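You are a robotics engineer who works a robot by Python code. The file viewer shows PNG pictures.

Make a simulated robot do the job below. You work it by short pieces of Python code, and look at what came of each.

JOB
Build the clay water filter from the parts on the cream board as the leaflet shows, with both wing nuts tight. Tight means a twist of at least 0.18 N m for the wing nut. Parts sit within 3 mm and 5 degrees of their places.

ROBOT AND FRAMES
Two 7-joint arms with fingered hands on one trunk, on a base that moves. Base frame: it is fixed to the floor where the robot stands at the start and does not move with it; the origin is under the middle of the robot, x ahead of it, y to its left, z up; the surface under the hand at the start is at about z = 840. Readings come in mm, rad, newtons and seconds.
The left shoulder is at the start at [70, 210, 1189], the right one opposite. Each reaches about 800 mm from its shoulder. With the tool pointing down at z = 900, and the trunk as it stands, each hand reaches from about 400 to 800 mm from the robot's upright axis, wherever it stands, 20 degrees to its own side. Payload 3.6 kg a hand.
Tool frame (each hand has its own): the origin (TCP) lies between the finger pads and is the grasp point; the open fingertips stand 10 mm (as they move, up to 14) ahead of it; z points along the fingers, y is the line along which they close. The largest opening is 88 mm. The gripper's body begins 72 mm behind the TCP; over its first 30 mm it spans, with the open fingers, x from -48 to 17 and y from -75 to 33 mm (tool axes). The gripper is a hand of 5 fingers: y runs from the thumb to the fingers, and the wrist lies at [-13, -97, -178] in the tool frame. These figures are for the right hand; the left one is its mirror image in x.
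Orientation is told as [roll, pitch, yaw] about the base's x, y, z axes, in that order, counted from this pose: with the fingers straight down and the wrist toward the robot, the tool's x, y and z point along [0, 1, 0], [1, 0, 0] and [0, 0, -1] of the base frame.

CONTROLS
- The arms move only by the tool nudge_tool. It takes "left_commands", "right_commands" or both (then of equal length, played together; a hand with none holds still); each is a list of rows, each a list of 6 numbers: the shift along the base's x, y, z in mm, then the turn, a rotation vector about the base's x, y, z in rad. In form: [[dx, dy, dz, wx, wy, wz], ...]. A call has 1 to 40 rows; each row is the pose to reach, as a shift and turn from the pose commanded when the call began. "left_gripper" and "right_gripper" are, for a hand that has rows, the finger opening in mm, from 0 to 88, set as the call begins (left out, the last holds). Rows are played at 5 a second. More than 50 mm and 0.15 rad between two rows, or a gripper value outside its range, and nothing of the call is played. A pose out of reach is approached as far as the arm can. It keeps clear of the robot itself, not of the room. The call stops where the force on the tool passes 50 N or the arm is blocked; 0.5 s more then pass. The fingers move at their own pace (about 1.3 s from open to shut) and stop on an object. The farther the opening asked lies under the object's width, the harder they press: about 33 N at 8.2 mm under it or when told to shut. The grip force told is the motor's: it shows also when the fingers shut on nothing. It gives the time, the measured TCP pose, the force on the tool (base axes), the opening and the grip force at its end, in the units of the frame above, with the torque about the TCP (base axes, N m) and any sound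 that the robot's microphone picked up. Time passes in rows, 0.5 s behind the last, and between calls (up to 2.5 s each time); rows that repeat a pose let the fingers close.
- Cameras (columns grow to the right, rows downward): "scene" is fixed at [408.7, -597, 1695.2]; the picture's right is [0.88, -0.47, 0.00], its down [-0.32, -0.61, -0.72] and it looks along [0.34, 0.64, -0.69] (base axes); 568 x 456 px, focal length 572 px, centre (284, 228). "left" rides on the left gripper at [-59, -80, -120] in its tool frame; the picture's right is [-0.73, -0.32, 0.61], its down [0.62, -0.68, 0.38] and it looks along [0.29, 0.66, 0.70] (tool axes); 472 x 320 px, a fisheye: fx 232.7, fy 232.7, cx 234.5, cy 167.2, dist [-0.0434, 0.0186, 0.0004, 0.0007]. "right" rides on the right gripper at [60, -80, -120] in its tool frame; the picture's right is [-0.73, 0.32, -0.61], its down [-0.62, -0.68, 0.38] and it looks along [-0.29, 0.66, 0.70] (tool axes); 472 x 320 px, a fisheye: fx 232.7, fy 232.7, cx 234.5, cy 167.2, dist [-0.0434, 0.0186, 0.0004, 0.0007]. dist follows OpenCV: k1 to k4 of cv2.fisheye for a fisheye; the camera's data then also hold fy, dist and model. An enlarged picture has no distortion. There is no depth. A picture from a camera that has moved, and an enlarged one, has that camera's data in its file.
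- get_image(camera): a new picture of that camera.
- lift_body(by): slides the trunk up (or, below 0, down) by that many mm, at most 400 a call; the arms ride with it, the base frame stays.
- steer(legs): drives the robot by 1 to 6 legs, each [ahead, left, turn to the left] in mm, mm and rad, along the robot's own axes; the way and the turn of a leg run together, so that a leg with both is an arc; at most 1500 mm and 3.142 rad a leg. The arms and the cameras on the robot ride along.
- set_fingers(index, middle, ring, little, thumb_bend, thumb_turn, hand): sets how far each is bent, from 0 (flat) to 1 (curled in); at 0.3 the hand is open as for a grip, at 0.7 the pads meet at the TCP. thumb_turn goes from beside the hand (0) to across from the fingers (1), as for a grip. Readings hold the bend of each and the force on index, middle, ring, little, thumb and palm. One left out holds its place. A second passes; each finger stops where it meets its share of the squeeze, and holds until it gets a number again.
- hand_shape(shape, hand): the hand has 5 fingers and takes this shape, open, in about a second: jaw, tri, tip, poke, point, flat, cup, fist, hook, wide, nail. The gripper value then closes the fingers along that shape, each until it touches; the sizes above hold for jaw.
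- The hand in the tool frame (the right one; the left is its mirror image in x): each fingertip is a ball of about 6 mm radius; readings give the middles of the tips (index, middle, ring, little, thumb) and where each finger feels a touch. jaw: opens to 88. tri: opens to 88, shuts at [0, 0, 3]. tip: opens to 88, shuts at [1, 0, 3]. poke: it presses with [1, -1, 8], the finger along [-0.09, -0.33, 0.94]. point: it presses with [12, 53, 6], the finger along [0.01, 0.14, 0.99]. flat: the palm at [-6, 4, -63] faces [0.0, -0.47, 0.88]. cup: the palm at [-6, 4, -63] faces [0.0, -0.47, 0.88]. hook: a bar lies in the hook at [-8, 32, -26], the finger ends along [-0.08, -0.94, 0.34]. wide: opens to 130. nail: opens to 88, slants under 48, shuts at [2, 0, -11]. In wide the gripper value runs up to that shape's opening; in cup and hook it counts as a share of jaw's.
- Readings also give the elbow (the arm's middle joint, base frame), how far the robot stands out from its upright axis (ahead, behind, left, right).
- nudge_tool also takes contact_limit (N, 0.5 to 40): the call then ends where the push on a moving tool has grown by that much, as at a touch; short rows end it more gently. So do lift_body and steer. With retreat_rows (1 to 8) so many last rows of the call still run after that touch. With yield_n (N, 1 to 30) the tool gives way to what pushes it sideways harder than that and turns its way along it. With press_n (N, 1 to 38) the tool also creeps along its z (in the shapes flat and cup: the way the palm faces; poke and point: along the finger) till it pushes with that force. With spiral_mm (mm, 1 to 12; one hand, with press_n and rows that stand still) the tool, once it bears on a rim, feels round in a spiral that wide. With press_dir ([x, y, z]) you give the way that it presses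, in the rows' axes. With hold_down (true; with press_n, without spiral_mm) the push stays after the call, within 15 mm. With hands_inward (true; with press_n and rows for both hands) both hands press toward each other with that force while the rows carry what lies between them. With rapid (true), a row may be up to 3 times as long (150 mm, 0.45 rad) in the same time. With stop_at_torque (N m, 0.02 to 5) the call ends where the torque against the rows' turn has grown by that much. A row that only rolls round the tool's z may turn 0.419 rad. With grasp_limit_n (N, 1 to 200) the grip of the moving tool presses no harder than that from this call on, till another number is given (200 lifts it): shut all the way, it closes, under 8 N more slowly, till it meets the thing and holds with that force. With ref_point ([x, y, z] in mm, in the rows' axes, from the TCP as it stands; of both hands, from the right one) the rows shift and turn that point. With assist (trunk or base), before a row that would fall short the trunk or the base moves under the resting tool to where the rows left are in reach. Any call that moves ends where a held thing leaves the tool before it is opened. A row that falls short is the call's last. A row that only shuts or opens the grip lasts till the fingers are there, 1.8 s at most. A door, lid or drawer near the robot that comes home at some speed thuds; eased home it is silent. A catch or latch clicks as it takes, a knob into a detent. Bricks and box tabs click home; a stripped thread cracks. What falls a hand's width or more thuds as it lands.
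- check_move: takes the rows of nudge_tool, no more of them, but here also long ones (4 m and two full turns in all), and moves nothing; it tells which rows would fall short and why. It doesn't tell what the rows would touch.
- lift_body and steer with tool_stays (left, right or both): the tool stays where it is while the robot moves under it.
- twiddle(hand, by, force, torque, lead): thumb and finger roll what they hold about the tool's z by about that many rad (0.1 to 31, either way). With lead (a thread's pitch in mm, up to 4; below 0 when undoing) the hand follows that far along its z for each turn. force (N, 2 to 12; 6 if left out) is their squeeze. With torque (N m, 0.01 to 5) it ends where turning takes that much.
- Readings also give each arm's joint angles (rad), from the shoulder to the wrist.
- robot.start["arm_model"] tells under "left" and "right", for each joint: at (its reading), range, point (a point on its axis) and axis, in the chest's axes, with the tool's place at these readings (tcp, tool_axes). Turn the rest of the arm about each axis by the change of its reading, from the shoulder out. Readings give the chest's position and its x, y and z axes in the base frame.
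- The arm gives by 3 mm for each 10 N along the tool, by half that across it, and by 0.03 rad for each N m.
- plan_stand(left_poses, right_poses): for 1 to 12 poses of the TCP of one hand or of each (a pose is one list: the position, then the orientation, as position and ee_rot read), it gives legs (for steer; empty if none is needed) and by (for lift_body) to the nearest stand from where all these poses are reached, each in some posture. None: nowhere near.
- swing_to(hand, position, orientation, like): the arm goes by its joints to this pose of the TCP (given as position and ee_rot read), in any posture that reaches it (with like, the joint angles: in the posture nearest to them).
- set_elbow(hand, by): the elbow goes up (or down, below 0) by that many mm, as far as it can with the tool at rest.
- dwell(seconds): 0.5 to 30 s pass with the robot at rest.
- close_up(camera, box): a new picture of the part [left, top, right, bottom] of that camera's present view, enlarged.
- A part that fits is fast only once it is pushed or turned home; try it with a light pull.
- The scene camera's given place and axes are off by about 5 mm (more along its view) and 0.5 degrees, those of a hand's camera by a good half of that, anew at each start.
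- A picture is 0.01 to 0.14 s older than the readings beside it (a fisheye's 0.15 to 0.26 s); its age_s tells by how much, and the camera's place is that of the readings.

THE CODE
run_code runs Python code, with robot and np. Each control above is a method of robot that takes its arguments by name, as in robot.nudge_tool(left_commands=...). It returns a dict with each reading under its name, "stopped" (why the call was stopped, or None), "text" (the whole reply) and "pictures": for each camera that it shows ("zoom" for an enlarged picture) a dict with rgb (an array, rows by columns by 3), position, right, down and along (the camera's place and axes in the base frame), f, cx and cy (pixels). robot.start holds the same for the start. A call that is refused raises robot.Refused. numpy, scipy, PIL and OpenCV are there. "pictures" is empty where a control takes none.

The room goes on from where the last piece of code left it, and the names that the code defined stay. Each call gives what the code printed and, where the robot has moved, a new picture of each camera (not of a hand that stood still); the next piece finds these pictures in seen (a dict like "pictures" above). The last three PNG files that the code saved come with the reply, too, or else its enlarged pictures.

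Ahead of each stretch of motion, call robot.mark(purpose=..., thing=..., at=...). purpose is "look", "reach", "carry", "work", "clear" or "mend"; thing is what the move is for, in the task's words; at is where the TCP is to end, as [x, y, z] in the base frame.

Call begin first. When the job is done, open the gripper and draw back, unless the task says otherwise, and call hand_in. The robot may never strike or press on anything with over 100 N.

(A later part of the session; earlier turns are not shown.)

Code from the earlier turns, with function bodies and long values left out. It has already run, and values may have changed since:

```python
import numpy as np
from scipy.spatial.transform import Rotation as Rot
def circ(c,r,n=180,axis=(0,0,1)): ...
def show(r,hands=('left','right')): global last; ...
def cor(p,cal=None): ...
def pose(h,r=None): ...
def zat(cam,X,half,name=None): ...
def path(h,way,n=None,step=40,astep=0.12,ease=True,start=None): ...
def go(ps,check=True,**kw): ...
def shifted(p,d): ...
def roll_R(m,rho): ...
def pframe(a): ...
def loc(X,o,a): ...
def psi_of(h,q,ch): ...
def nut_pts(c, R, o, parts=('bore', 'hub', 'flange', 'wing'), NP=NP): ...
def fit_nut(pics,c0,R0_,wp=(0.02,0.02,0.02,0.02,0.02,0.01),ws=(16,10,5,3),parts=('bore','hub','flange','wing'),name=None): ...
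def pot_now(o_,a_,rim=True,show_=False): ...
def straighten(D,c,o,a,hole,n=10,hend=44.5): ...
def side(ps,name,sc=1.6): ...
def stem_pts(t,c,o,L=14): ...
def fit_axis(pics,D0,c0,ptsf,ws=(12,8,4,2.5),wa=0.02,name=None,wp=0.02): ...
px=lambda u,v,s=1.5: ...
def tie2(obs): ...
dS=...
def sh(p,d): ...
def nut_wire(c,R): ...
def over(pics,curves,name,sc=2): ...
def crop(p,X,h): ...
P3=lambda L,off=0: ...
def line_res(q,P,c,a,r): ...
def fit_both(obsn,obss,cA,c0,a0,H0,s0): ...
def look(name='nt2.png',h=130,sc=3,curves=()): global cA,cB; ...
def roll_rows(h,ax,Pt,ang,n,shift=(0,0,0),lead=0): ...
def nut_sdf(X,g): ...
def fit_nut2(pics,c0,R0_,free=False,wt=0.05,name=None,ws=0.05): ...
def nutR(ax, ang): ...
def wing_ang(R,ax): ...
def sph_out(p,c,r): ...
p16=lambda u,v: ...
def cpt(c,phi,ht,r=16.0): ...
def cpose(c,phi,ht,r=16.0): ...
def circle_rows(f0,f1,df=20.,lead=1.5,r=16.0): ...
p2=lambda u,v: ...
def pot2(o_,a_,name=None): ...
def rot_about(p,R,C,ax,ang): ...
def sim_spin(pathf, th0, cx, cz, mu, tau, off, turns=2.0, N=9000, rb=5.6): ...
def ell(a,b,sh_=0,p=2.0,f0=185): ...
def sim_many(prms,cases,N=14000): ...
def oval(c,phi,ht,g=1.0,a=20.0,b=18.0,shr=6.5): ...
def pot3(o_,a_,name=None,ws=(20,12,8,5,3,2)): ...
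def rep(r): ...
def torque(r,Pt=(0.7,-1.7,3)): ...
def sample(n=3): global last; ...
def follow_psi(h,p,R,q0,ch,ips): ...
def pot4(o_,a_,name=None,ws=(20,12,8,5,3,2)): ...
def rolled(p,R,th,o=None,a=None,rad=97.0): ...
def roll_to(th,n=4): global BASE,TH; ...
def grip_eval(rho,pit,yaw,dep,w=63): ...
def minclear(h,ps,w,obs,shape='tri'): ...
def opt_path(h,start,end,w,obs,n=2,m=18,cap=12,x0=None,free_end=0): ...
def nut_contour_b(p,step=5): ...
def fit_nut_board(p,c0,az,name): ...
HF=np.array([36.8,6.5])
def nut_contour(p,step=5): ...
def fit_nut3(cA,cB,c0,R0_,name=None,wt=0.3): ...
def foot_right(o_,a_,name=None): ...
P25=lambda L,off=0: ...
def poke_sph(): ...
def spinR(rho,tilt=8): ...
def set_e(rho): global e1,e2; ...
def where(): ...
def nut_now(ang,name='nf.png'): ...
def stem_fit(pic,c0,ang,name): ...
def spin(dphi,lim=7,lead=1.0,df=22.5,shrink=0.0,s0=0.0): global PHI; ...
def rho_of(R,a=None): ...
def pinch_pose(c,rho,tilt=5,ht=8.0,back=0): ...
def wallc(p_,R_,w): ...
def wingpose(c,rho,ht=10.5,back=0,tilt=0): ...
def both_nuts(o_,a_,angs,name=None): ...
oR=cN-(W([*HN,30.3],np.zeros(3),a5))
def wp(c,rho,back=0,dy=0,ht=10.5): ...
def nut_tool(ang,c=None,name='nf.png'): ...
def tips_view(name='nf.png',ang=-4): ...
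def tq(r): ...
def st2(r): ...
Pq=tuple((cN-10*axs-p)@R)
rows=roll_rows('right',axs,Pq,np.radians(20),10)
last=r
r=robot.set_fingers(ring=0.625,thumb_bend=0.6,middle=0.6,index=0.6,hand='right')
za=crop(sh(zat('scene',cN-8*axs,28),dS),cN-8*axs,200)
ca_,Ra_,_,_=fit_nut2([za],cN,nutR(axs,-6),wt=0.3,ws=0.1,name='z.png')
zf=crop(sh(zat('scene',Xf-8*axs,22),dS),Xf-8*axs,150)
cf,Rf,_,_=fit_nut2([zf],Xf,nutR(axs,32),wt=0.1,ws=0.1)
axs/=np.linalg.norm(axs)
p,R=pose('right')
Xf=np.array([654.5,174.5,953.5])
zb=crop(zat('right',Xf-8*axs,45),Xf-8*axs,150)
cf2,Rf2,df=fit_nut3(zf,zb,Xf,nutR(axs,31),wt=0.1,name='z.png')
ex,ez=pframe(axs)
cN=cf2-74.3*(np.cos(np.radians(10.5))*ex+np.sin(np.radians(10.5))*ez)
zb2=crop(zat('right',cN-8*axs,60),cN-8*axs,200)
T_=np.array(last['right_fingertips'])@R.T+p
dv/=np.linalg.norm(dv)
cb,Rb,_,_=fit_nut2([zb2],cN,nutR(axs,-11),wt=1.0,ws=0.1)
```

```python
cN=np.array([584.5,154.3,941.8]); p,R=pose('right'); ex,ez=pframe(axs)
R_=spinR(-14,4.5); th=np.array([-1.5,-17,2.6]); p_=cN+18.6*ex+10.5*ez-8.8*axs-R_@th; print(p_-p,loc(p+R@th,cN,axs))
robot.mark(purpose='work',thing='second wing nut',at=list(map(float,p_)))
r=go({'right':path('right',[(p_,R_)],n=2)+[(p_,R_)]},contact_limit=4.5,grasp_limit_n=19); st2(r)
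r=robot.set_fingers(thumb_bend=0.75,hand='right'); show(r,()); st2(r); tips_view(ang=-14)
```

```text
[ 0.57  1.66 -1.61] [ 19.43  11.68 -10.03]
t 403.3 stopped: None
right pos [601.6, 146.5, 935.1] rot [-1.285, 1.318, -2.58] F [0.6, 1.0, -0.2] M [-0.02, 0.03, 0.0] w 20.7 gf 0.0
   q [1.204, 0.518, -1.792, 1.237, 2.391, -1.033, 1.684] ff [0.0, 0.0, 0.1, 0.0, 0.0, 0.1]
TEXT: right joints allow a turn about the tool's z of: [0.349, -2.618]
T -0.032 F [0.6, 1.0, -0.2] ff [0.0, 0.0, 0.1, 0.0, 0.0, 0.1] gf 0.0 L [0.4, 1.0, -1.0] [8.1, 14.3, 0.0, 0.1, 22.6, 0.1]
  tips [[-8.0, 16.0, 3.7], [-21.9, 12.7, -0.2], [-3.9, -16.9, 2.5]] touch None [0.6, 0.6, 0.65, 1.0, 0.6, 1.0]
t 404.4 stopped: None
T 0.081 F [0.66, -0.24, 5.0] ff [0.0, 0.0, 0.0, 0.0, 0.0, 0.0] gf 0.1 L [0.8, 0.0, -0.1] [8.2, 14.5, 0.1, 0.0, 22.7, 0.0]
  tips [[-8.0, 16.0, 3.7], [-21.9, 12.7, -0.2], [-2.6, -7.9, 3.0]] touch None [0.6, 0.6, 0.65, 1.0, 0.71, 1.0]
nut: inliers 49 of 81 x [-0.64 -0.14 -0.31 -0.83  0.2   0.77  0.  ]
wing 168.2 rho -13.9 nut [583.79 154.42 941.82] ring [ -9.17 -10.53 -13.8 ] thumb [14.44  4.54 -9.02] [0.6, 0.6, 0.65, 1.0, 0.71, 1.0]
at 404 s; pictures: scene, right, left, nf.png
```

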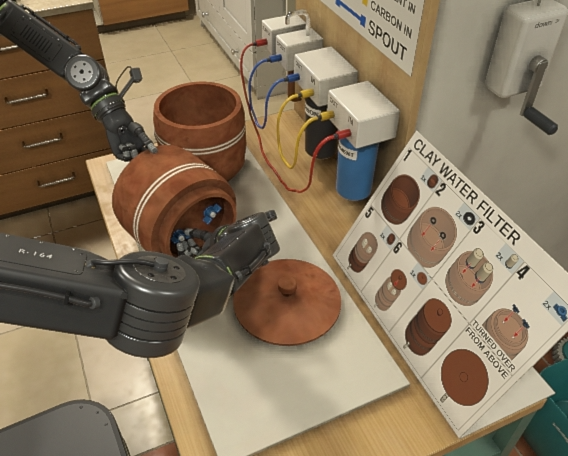

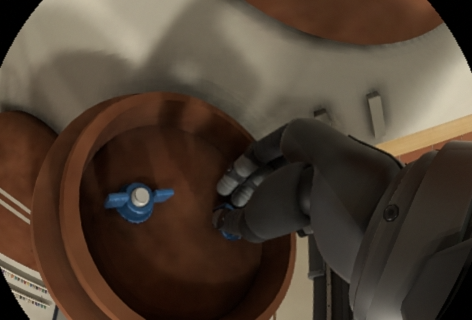

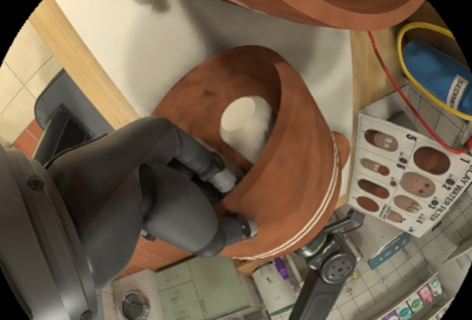

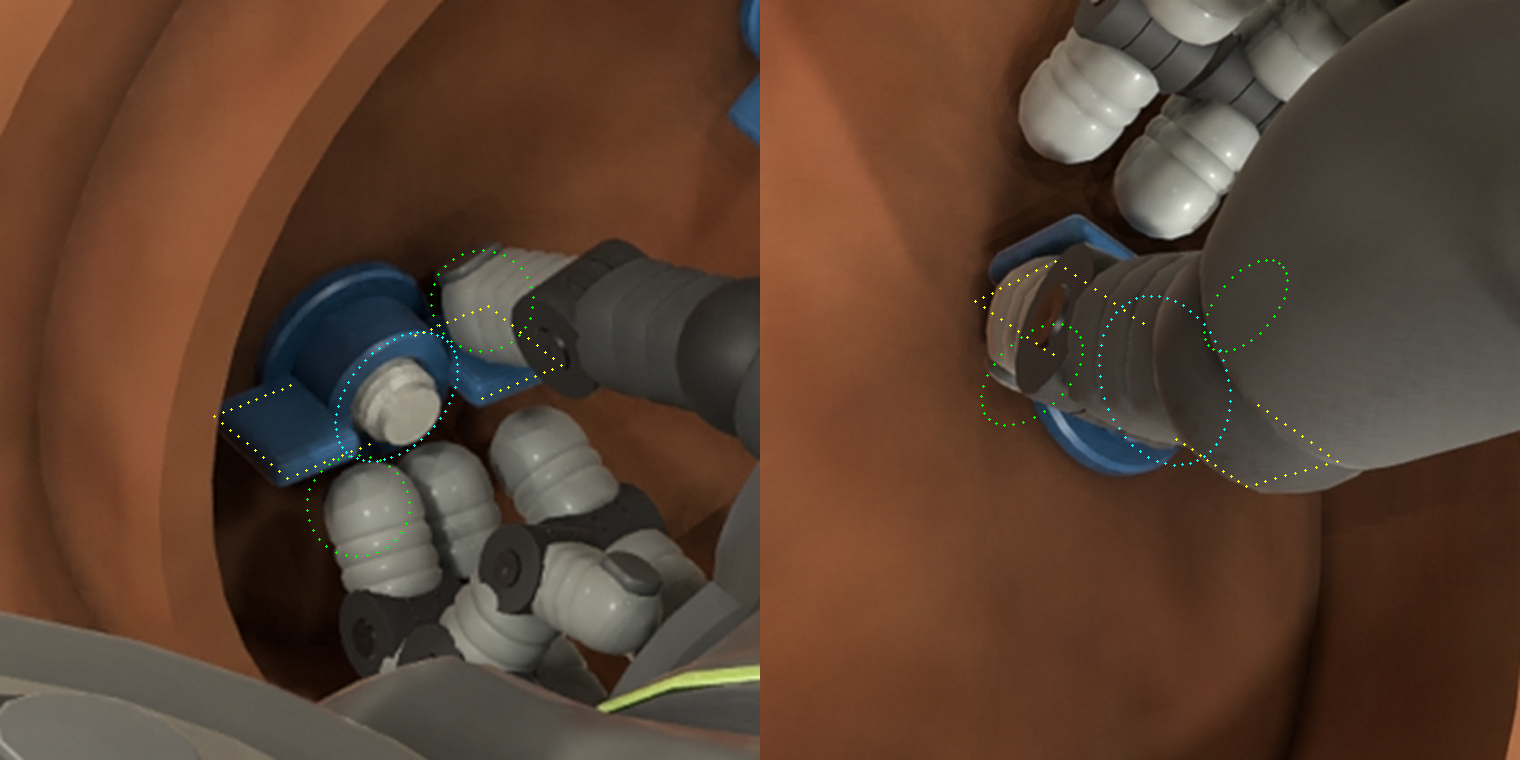

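```python
d=-0.2*ex-0.98*ez
rows=[[*map(float,d*s),0,0,0] for s in np.arange(1.2,9.7,1.2)]
r=robot.nudge_tool(right_commands=rows,contact_limit=12); show(r,('right',)); st2(r)
r=robot.dwell(seconds=0.5); last=r; st2(r); tips_view(ang=-20)
```

```text
t 406.6 stopped: None
right pos [601.7, 144.7, 929.2] rot [-1.303, 1.32, -2.596] F [3.2, -0.8, 10.0] M [0.06, 0.03, -0.03] w 18.8 gf 0.1
   q [1.187, 0.513, -1.787, 1.216, 2.393, -1.035, 1.665] ff [0.0, 0.1, 0.0, 0.1, 0.1, 0.1]
TEXT: right joints allow a turn about the tool's z of: [0.349, -2.618]
T 0.164 F [3.2, -0.8, 10.0] ff [0.0, 0.1, 0.0, 0.1, 0.1, 0.1] gf 0.1 L [-0.3, 1.9, 0.8] [7.4, 14.9, 0.0, 0.0, 22.6, 0.0]
  tips [[-8.0, 16.0, 3.7], [-21.9, 12.7, -0.2], [-3.3, -16.5, 4.4]] touch None [0.6, 0.6, 0.65, 1.0, 0.67, 1.0]
T 0.178 F [2.76, -0.46, 10.64] ff [0.0, 0.0, 0.1, 0.1, 0.0, 0.0] gf 0.1 L [0.5, 1.8, -0.1] [7.5, 15.1, 0.0, 0.0, 22.3, 0.0]
  tips [[-8.0, 16.0, 3.7], [-21.9, 12.7, -0.2], [-3.3, -16.5, 4.4]] touch None [0.6, 0.6, 0.65, 1.0, 0.67, 1.0]
nut: inliers 58 of 93 x [-0.14 -0.93 -1.78  0.28  0.47  2.82  0.  ]
wing 168.1 rho -13.8 nut [583.6  155.91 940.99] ring [-10.29 -19.64 -14.62] thumb [14.64  3.84 -7.78] [0.6, 0.6, 0.65, 1.0, 0.67, 1.0]
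at 407 s; pictures: scene, right, left, nf.png
```

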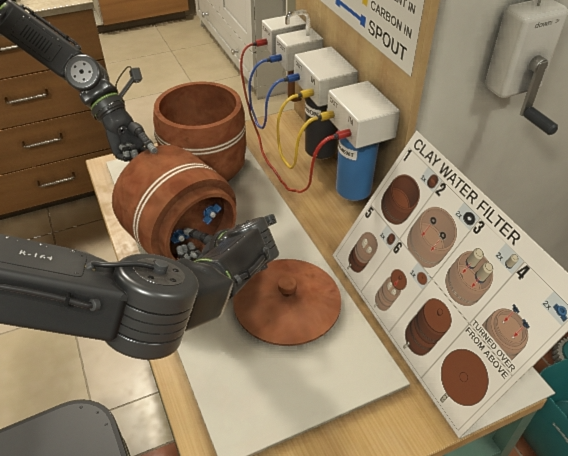

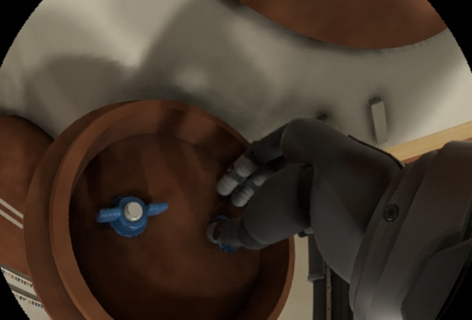

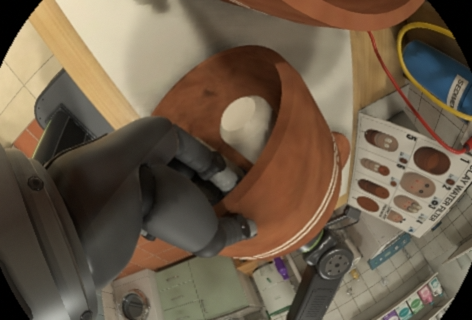

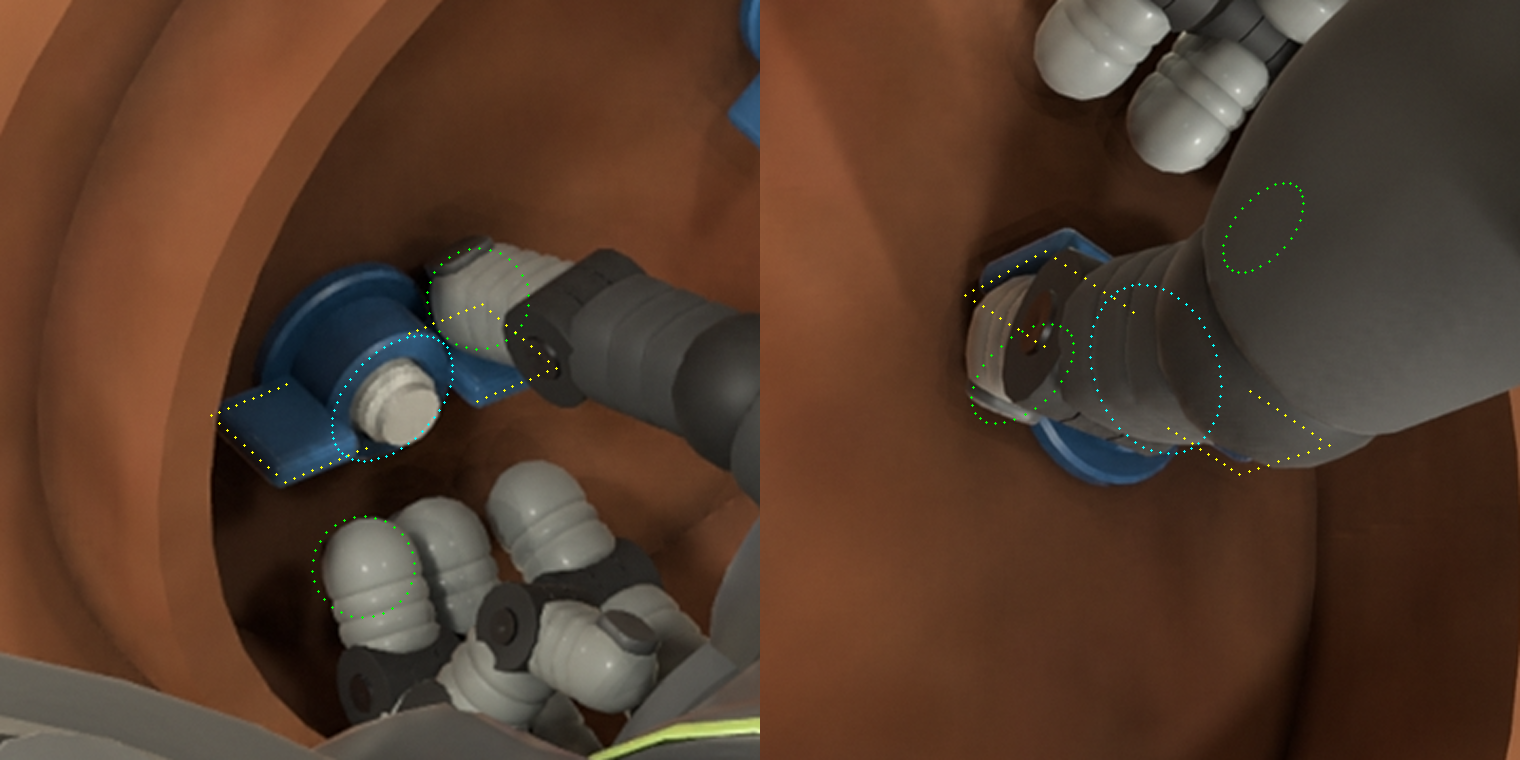

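```python
r=robot.set_fingers(thumb_bend=0.84,hand='right'); show(r,()); st2(r); tips_view(ang=-16)
```

```text
t 407.9 stopped: None
T 0.167 F [2.07, 0.5, 12.9] ff [0.0, 0.0, 0.1, 0.1, 0.1, 0.0] gf 0.0 L [1.4, 0.0, -0.1] [7.5, 15.1, 0.0, 0.0, 22.0, 0.0]
  tips [[-8.0, 16.0, 3.7], [-21.9, 12.7, -0.2], [-2.9, -12.9, 2.9]] touch None [0.6, 0.6, 0.65, 1.0, 0.66, 1.0]
nut: inliers 48 of 80 x [-0.92 -0.05 -0.48  0.1  -0.18  2.34  0.  ]
wing 170.7 rho -13.9 nut [583.51 154.53 942.01] ring [-11.2  -18.04 -13.72] thumb [13.3   1.97 -8.69] [0.6, 0.6, 0.65, 1.0, 0.66, 1.0]
at 408 s; pictures: scene, left, nf.png
```

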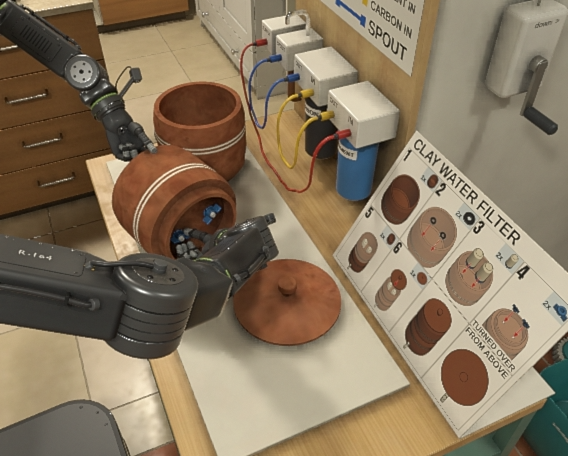

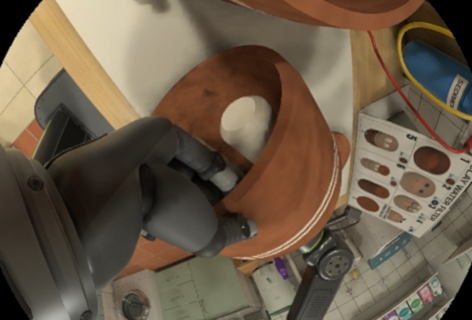

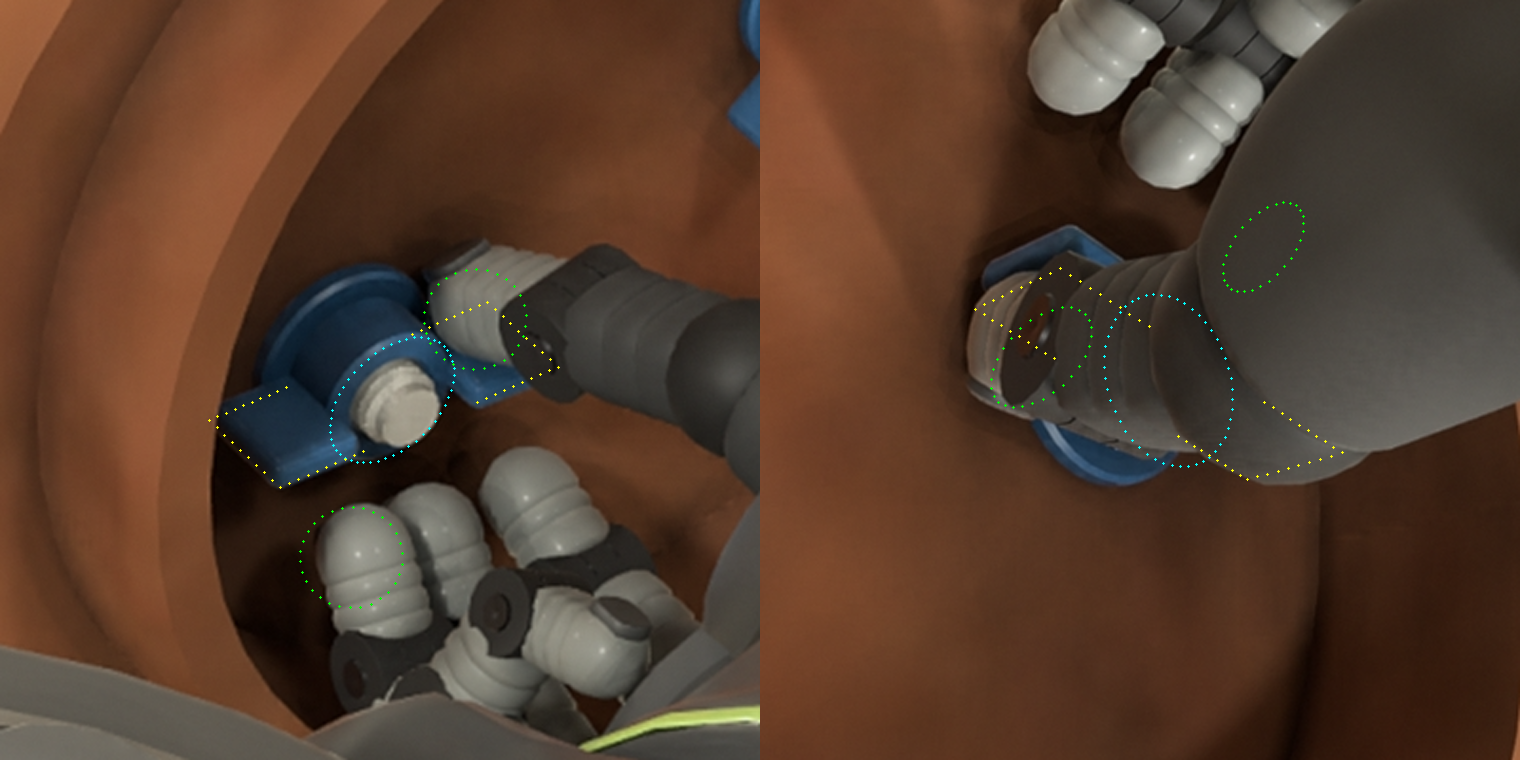

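```python
r=robot.dwell(seconds=0.5); show(r,('right',)); st2(r)
```

```text
t 408.4 stopped: None
right pos [600.5, 145.6, 931.0] rot [-1.305, 1.32, -2.6] F [2.5, 0.5, 17.2] M [0.06, 0.07, -0.04] w 16.2 gf 0.0
   q [1.189, 0.511, -1.785, 1.218, 2.393, -1.035, 1.669] ff [0.0, 0.0, 0.0, 0.1, 0.1, 0.1]
T 0.199 F [2.41, 1.25, 16.85] ff [0.0, 0.0, 0.0, 0.1, 0.1, 0.1] gf 0.0 L [0.0, 0.0, 0.9] [7.4, 15.0, 0.1, 0.0, 22.0, 0.0]
  tips [[-8.0, 16.0, 3.7], [-21.9, 12.7, -0.2], [-2.9, -12.9, 2.9]] touch None [0.6, 0.6, 0.65, 1.0, 0.66, 1.0]
at 408 s; pictures: scene
```

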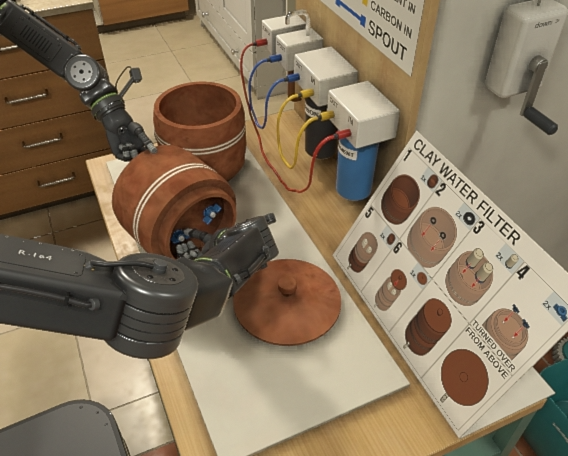

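```python
def nutpic(c,half=16): return zat('scene',c-9*axs,half)
n0=nutpic(cN); side([n0],'z.png',1.6); tips_view(ang=-16)
```

```text
nut: inliers 49 of 83 x [-1.03 -0.03 -0.46  0.05  0.11  1.95  0.  ]
wing 169.6 rho -13.9 nut [583.42 154.48 942.05] ring [-11.13 -17.74 -13.84] thumb [13.37  2.27 -8.81] [0.6, 0.6, 0.65, 1.0, 0.66, 1.0]
at 408 s; pictures: z.png, nf.png
```

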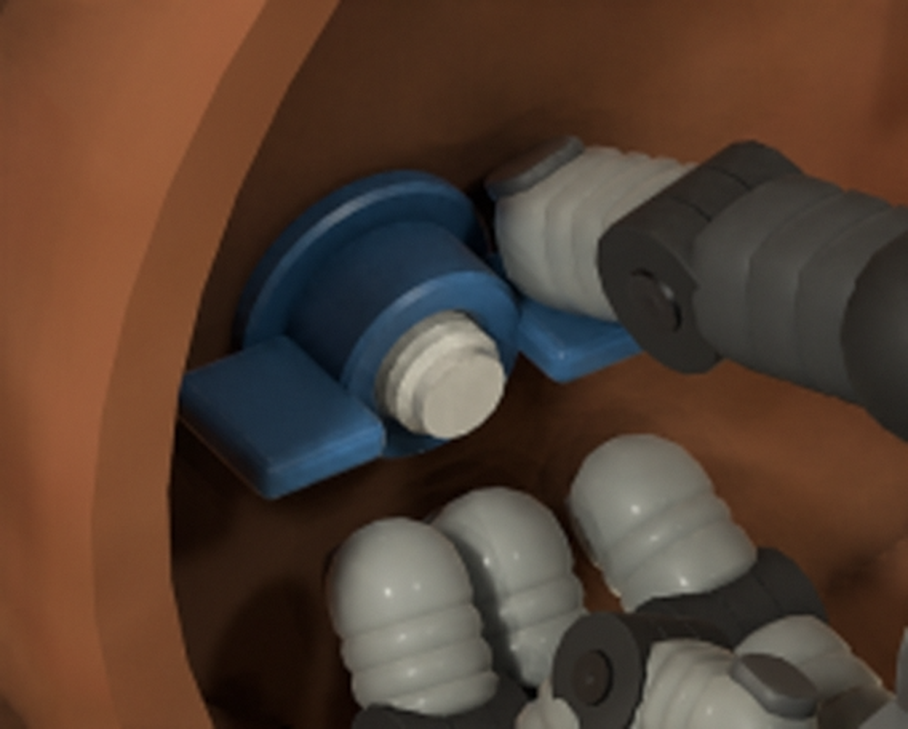

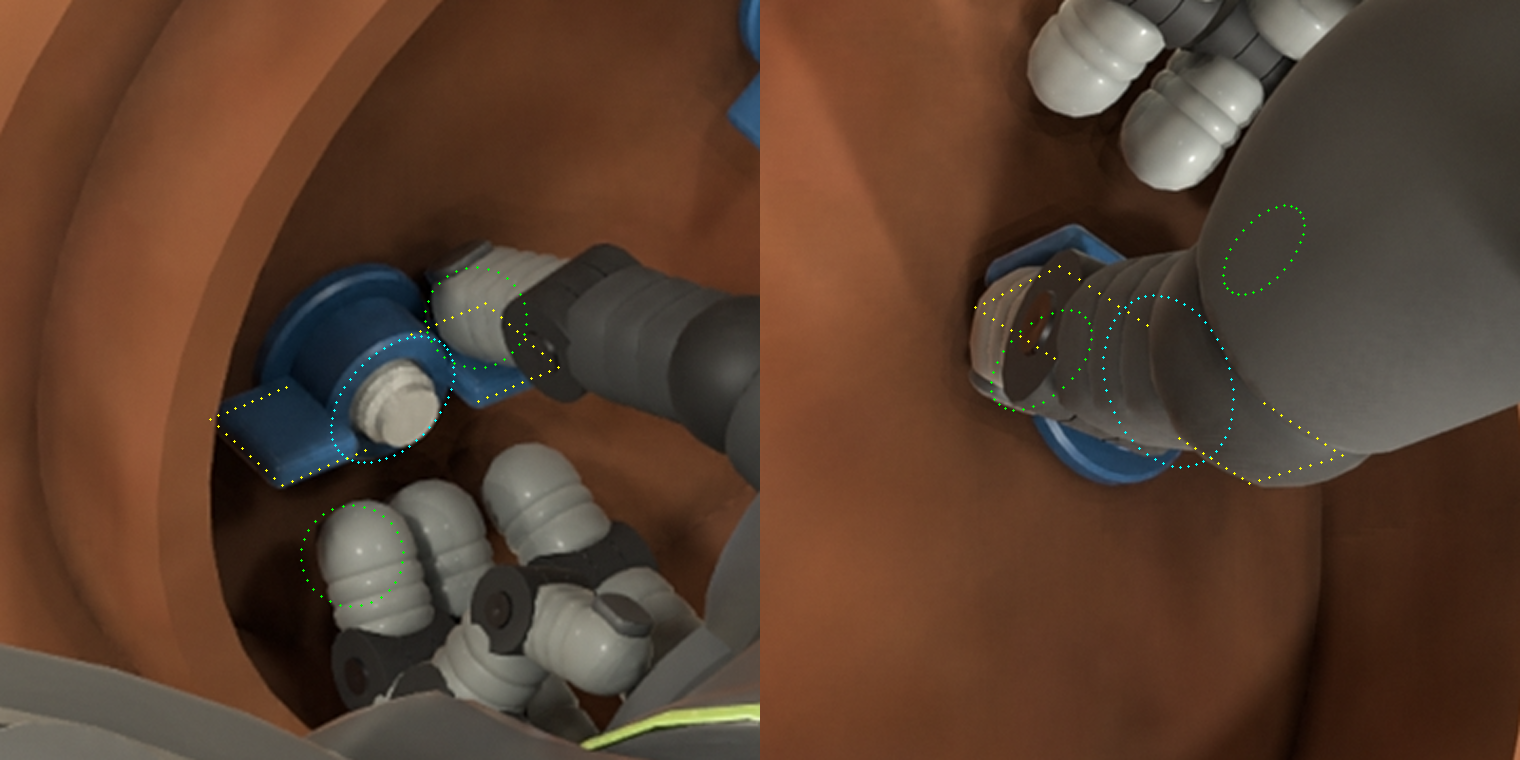

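```python
d=-0.05*ex-1.0*ez
rows=[[*map(float,d*s),0,0,0] for s in np.arange(1.0,6.1,1.0)]
r=robot.nudge_tool(right_commands=rows,contact_limit=5.5,grasp_limit_n=24); show(r,('right',)); st2(r)
r=robot.dwell(seconds=0.5); last=r; st2(r); n1=nutpic(cN); side([n0,n1],'z.png',1.4)
```

```text
t 410.6 stopped: stopped in row 6 (right hand): the force on the tool changed by as much as was asked; the commanded pose now lies on the row's line, as far along as the tool got
right pos [600.5, 146.0, 931.8] rot [-1.335, 1.324, -2.63] F [1.8, 2.7, 18.5] M [0.03, 0.02, -0.01] w 14.6 gf 0.0
   q [1.183, 0.515, -1.775, 1.216, 2.393, -1.038, 1.665] ff [0.0, 0.1, 0.0, 0.0, 0.0, 0.0]
TEXT: right joints allow a turn about the tool's z of: [0.349, -2.618] | stopped in row 6 (right hand): the force on the tool changed by as much as was asked; the commanded pose now lies on the row's line, as far along as the tool got
T 0.258 F [1.8, 2.7, 18.5] ff [0.0, 0.1, 0.0, 0.0, 0.0, 0.0] gf 0.0 L [0.6, -0.7, -0.1] [7.5, 15.3, 0.0, 0.0, 22.0, 0.1]
  tips [[-8.0, 16.0, 3.7], [-21.9, 12.7, -0.2], [-1.9, -12.3, 2.6]] touch None [0.6, 0.6, 0.65, 1.0, 0.66, 1.0]
T 0.247 F [2.76, 1.21, 17.71] ff [0.0, 0.0, 0.1, 0.0, 0.1, 0.1] gf 0.1 L [0.0, -0.3, 0.3] [11.7, 14.0, 0.1, 0.0, 23.1, 0.1]
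  tips [[-8.0, 16.0, 3.7], [-21.9, 12.7, -0.2], [-0.6, -12.0, 3.7]] touch None [0.6, 0.6, 0.65, 1.0, 0.67, 1.0]
at 411 s; pictures: scene, left, z.png
```

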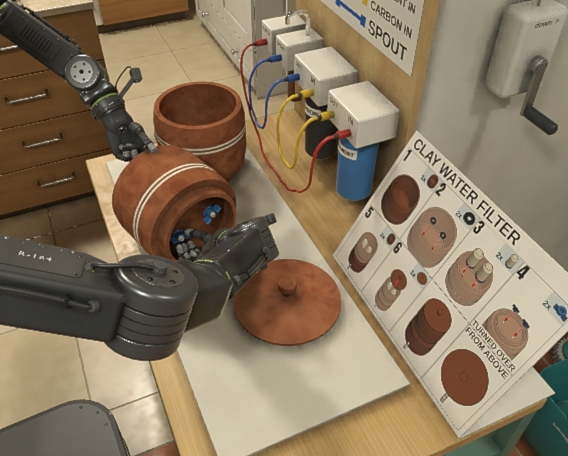

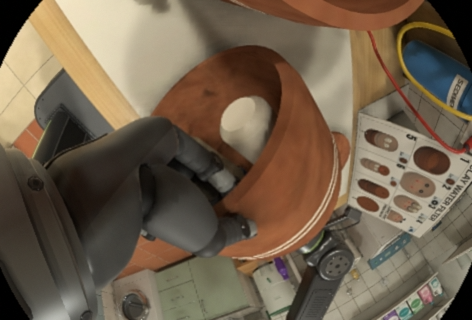

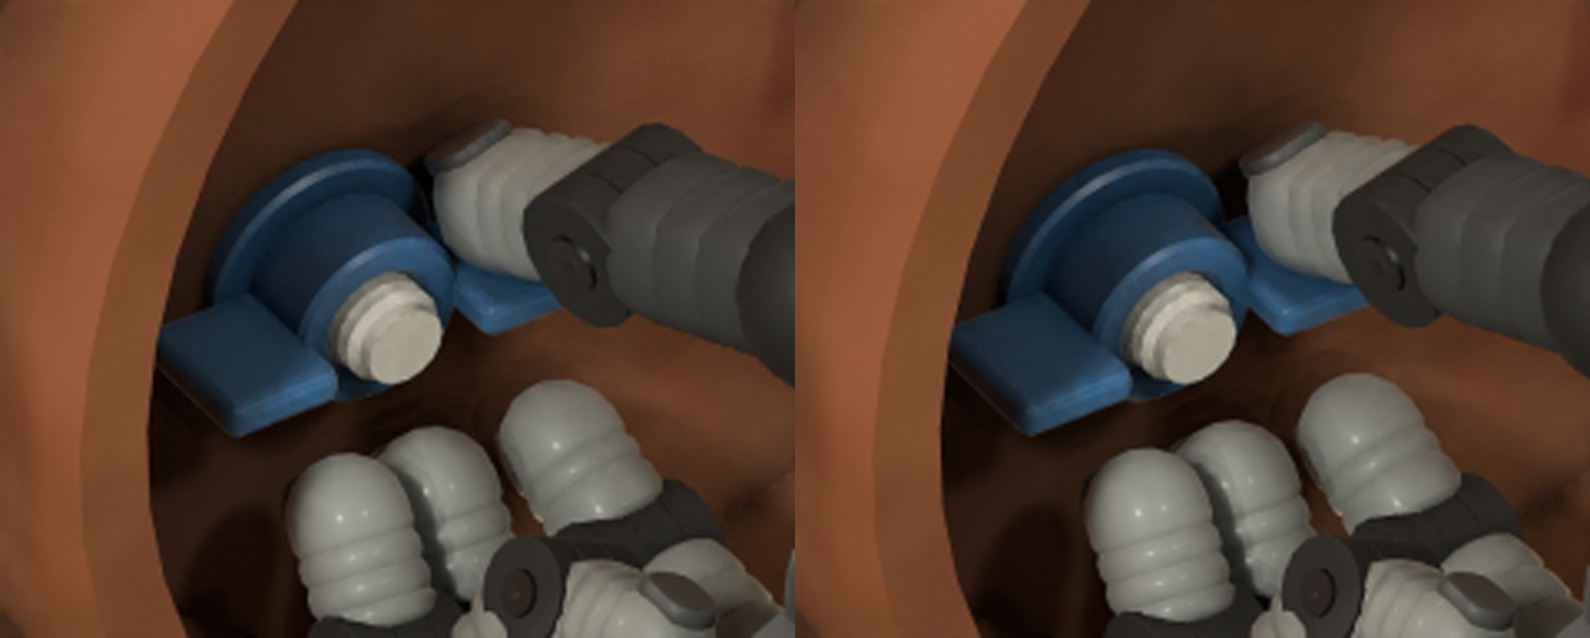

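```python
d=-0.12*ex-0.99*ez
rows=[[*map(float,d*s),0,0,0] for s in np.arange(1.0,7.1,1.0)]+[[*map(float,d*7),0,0,0]]
r=robot.nudge_tool(right_commands=rows,contact_limit=10,grasp_limit_n=28); show(r,('right',)); st2(r)
r=robot.dwell(seconds=0.5); last=r; st2(r); n2=nutpic(cN); side([n1,n2],'z.png',1.4)
```

```text
t 412.8 stopped: None
right pos [600.9, 145.1, 926.7] rot [-1.338, 1.328, -2.636] F [4.7, -0.2, 21.5] M [0.09, 0.06, -0.02] w 18.1 gf 0.1
   q [1.169, 0.51, -1.772, 1.203, 2.391, -1.037, 1.651] ff [0.0, 0.0, 0.1, 0.0, 0.0, 0.0]
TEXT: right joints allow a turn about the tool's z of: [0.349, -2.443]
T 0.322 F [4.7, -0.2, 21.5] ff [0.0, 0.0, 0.1, 0.0, 0.0, 0.0] gf 0.1 L [-0.4, 0.1, -0.1] [6.8, 15.4, 0.1, 0.0, 22.4, 0.0]
  tips [[-8.0, 16.0, 3.7], [-21.9, 12.7, -0.2], [-1.6, -15.9, 2.8]] touch None [0.6, 0.6, 0.65, 1.0, 0.66, 1.0]
T 0.348 F [4.46, 0.25, 21.38] ff [0.1, 0.0, 0.1, 0.1, 0.1, 0.0] gf 0.0 L [-1.0, -0.4, 0.1] [6.8, 15.4, 0.0, 0.0, 22.5, 0.0]
  tips [[-8.0, 16.0, 3.7], [-21.9, 12.7, -0.2], [-1.6, -15.9, 2.8]] touch None [0.6, 0.6, 0.65, 1.0, 0.66, 1.0]
at 413 s; pictures: scene, right, left, z.png
```

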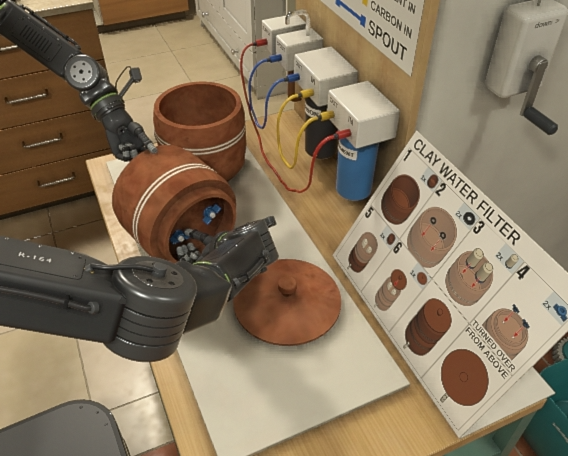

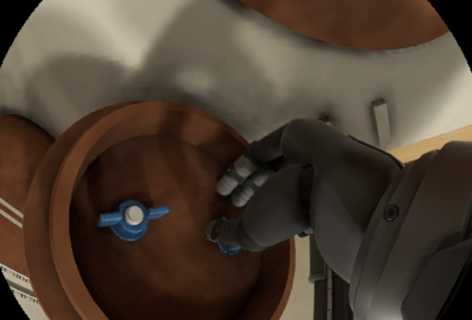

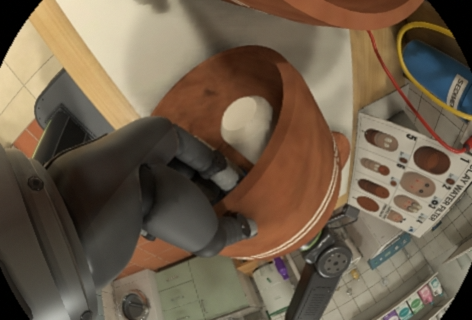

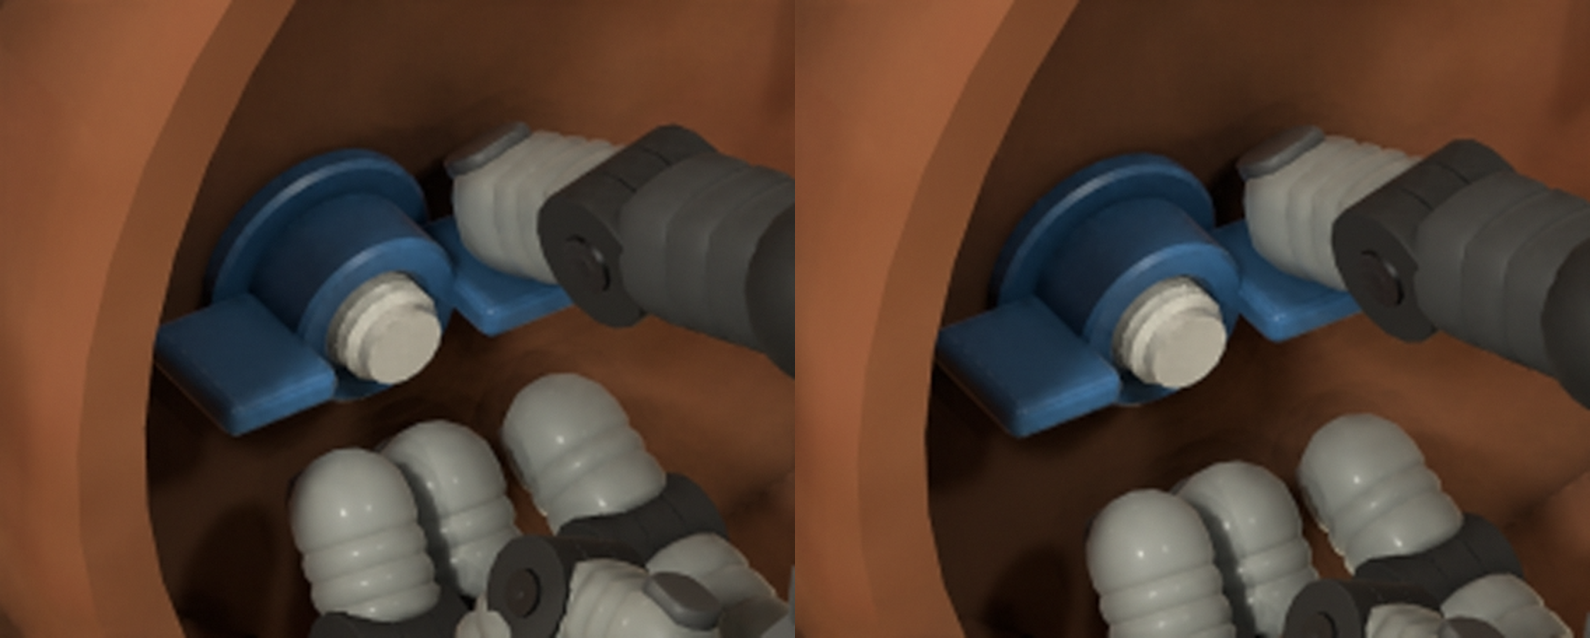

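```python
robot.mark(purpose='clear',thing='second wing nut',at=list(map(float,pose('right')[0]+[0,0,12]-16*axs)))
r=robot.set_fingers(thumb_bend=0.585,index=0.635,hand='right'); show(r,('right',)); st2(r)
```

```text
t 414.7 stopped: None
right pos [600.3, 144.8, 921.9] rot [-1.304, 1.324, -2.599] F [4.5, -0.7, 7.7] M [-0.13, -0.04, 0.08] w 23.3 gf 3.4
   q [1.168, 0.51, -1.777, 1.204, 2.384, -1.031, 1.653] ff [0.1, 6.3, 0.4, 0.1, 0.0, 0.1]
T 0.197 F [4.03, 0.4, 8.97] ff [0.1, 6.3, 0.4, 0.1, 0.0, 0.1] gf 3.4 L [0.0, -0.1, 0.3] [6.7, 15.0, 0.0, 0.0, 22.7, 0.0]
  tips [[-9.7, 16.7, 3.1], [-21.8, 12.4, 0.2], [-3.8, -22.9, 3.2]] touch [None, [-12.2, 37.7, -10.3], [-26.4, 28.2, -9.3], None, None] [0.63, 0.6, 0.65, 1.0, 0.56, 1.0]
at 415 s; pictures: scene, right, left
```

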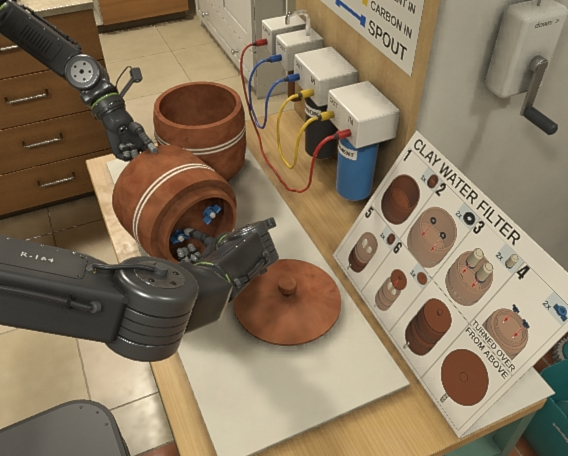

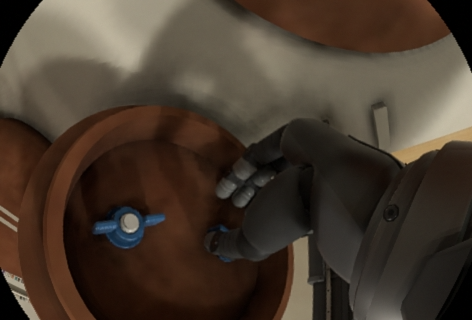

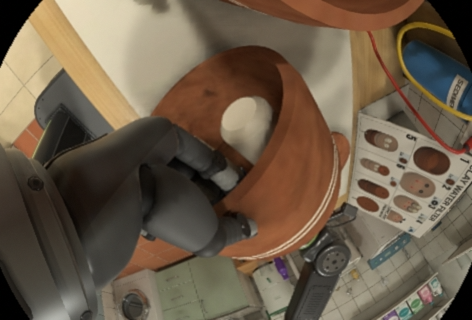

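```python
p,R=pose('right'); cF=np.array([654.4,172.8,956.0]); ex,ez=pframe(axs)
def farpose(c,rho,back=0,ht=10.6,tx=-6,ty=4):
    R_=roll_R(axs,rho)@Rot.from_rotvec([-np.radians(tx),0,0]).as_matrix()@Rot.from_rotvec([0,np.radians(ty),0]).as_matrix()
    return c-(ht+back)*axs-R_@np.array([-11.7,0,1.3]),R_
pf,Rf_=farpose(cF,9)
tp=np.array([[4.9,14,3],[-8.5,18,3.7],[-22.4,14,-0.2],[-1,-14,2.8]])
for t in tp: print(loc(pf+Rf_@t,cF,axs))
for t in ([4.9,38,-12],[-9,41,-12],[-23,41,-15]):
    l=loc(pf+Rf_@np.array(t),cF,axs); print('back r',np.hypot(l[0]+HF[0],l[1]+HF[1]),l[2])
ps=[(p+9*ez+3*ex-2*axs,R),(p+13*ez+5*ex-10*axs,R)]
ps+=path('right',[(p+17*ez+12*ex-21*axs,R),farpose(cF,9,back=20)],start=ps[-1],step=22,ease=False); ps+=[ps[-1]]
for q_,R_ in ps: print([loc(q_+R_@t,oR,axs).round(0) for t in (tp[1],tp[3])])
robot.mark(purpose='reach',thing='first wing nut',at=list(map(float,pf)))
r=go({'right':ps})
r=robot.set_fingers(ring=0.585,thumb_bend=0.585,middle=0.59,hand='right'); show(r,('right',)); st2(r)
zf=crop(sh(zat('scene',cF-8*axs,22),dS),cF-8*axs,170); zb=crop(zat('right',cF-8*axs,50),cF-8*axs,170)
cf2,Rf2,df=fit_nut3(zf,zb,cF,nutR(axs,31),wt=0.1,name='nf.png'); print(cf2,cf2-df,Rf2[:,2],wing_ang(Rf2,axs))
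zn=crop(sh(zat('scene',cN-8*axs,22),dS),cN-8*axs,150); cn_,Rn_,_,_=fit_nut2([zn],cN,nutR(axs,-12),wt=0.1,ws=0.1); print(cn_,wing_ang(Rn_,axs))
```

```text
[ 18.64 -11.09  -8.6 ]
[  6.08 -16.93  -6.56]
[ -8.46 -15.52  -9.88]
[  8.46  15.52 -11.32]
back r 65.58437574514299 -20.97445300504209
back r 57.0518808821389 -19.696564282536375
back r 48.62164343003831 -21.7016213858323
[array([-36., -31.,  19.]), array([-21.,  -2.,  21.])]
[array([-34., -27.,  11.]), array([-19.,   2.,  13.])]
[array([-23., -22.,  -1.]), array([-9.,  8.,  1.])]
[array([ -9., -18.,  -3.]), array([ 2., 13., -3.])]
[array([  6., -14.,  -3.]), array([15., 18., -5.])]
[array([ 22., -10.,  -1.]), array([27., 22., -4.])]
[array([39., -7.,  5.]), array([41., 25.,  1.])]
[array([39., -7.,  5.]), array([41., 25.,  1.])]
t 416.7 stopped: None
right pos [670.3, 143.8, 954.9] rot [2.236, 1.386, 0.874] F [0.3, -0.4, 0.6] M [-0.02, -0.01, -0.03] w 20.1 gf 0.2
   q [1.051, 0.485, -1.52, 1.023, 2.456, -0.981, 1.244] ff [0.1, 0.0, 0.0, 0.0, 0.0, 0.1]
TEXT: right joints allow a turn about the tool's z of: [0.349, -1.92]
t 417.5 stopped: None
right pos [670.4, 143.6, 954.8] rot [2.24, 1.386, 0.875] F [0.0, -0.4, -0.2] M [0.03, 0.0, -0.01] w 19.9 gf 0.0
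   q [1.051, 0.487, -1.52, 1.025, 2.456, -0.979, 1.246] ff [0.0, 0.0, 0.0, 0.0, 0.0, 0.1]
T 0.012 F [-0.16, 0.0, 0.03] ff [0.0, 0.0, 0.0, 0.0, 0.0, 0.1] gf 0.0 L [0.2, 1.2, 1.5] [7.8, 14.3, 0.0, 0.0, 22.6, 0.0]
  tips [[-10.0, 17.7, 3.6], [-23.2, 19.2, 0.4], [-3.5, -20.4, 1.7]] touch None [0.63, 0.59, 0.58, 1.0, 0.59, 1.0]
nut: inliers 52 of 52 x [-1.26 -1.61  0.73 -0.61 -0.82  0.2   0.  ]
nut: inliers 165 of 166 x [1.44 3.68 1.38 0.6  0.14 0.16 0.  ]
rays 46 deg; tie [-0.6 -1.  -1.3] along right ray -0.0
[654.26 172.01 954.07] [654.85 173.05 955.35] [ 0.22 -0.97 -0.01] 31.850613318709915
nut: inliers 161 of 167 x [ 4.01 -6.04 -7.12  0.01 -0.56  0.03  0.  ]
[585.2  161.92 935.11] 168.0825548048995
at 418 s; pictures: scene, right, nf.png
```

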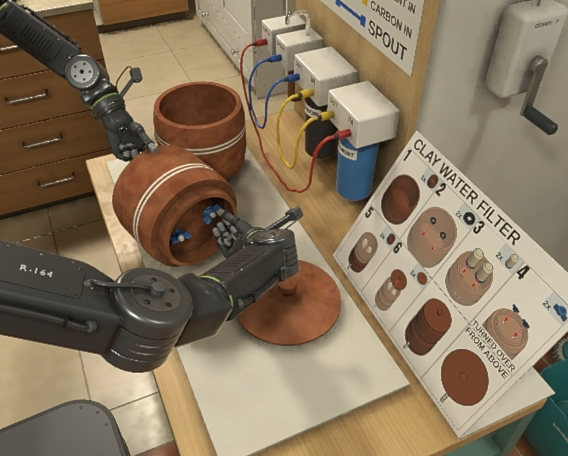

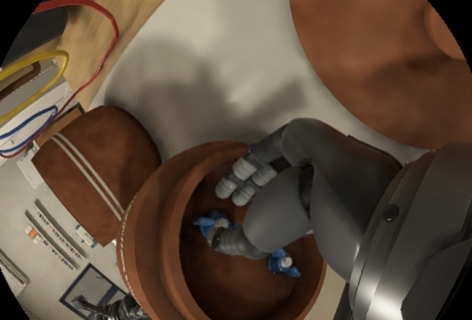

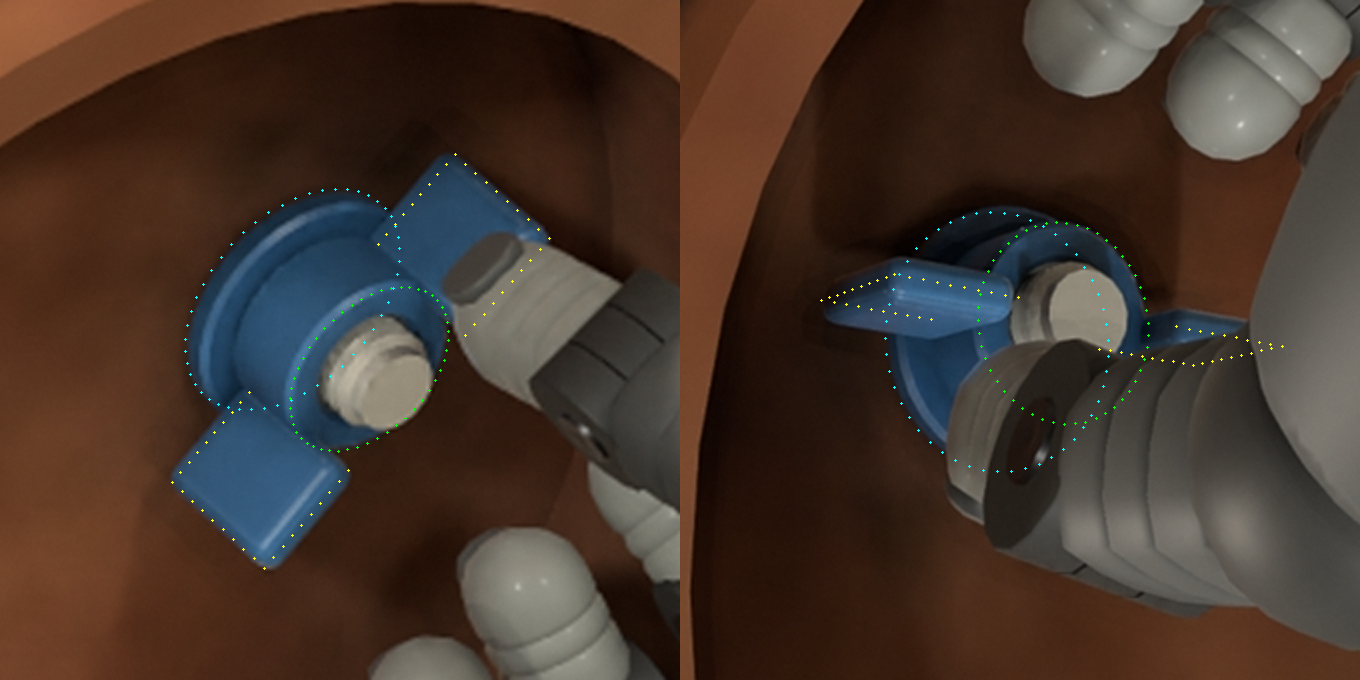

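```python
cF=np.array([654.8,173.0,955.4]); axs=np.array([-0.235,0.972,0.005]); axs/=np.linalg.norm(axs); ex,ez=pframe(axs); cNear=cN.copy(); cN=cF.copy()
pf,Rf_=farpose(cF,10); pf=pf+0.8*Rf_[:,0]
ps=path('right',[(pf,Rf_)],n=4)+[(pf,Rf_)]
r=go({'right':ps},contact_limit=4.5,grasp_limit_n=30); st2(r); tips_view(ang=32); n0=nutpic(cN)
```

```text
t 419.1 stopped: None
right pos [671.6, 165.4, 956.5] rot [2.219, 1.364, 0.821] F [0.4, 0.3, 0.2] M [0.01, 0.02, 0.0] w 19.9 gf 0.1
   q [1.037, 0.475, -1.511, 1.072, 2.44, -0.894, 1.278] ff [0.0, 0.0, 0.0, 0.0, 0.0, 0.1]
TEXT: right joints allow a turn about the tool's z of: [0.524, -1.92]
T -0.015 F [0.4, 0.3, 0.2] ff [0.0, 0.0, 0.0, 0.0, 0.0, 0.1] gf 0.1 L [0.2, 0.1, 0.9] [7.8, 14.2, 0.0, 0.1, 22.9, 0.0]
  tips [[-10.0, 17.7, 3.6], [-23.2, 19.2, 0.4], [-3.5, -20.4, 1.7]] touch None [0.63, 0.59, 0.58, 1.0, 0.59, 1.0]
nut: inliers 68 of 94 x [-0.14 -0.05  0.09 -0.1  -0.25 -0.1   0.  ]
wing 31.7 rho 9.5 nut [654.73 172.89 955.28] ring [ -4.97 -21.4   -7.16] thumb [  7.7   20.76 -11.6 ] [0.63, 0.59, 0.58, 1.0, 0.59, 1.0]
at 419 s; pictures: scene, right, nf.png
```

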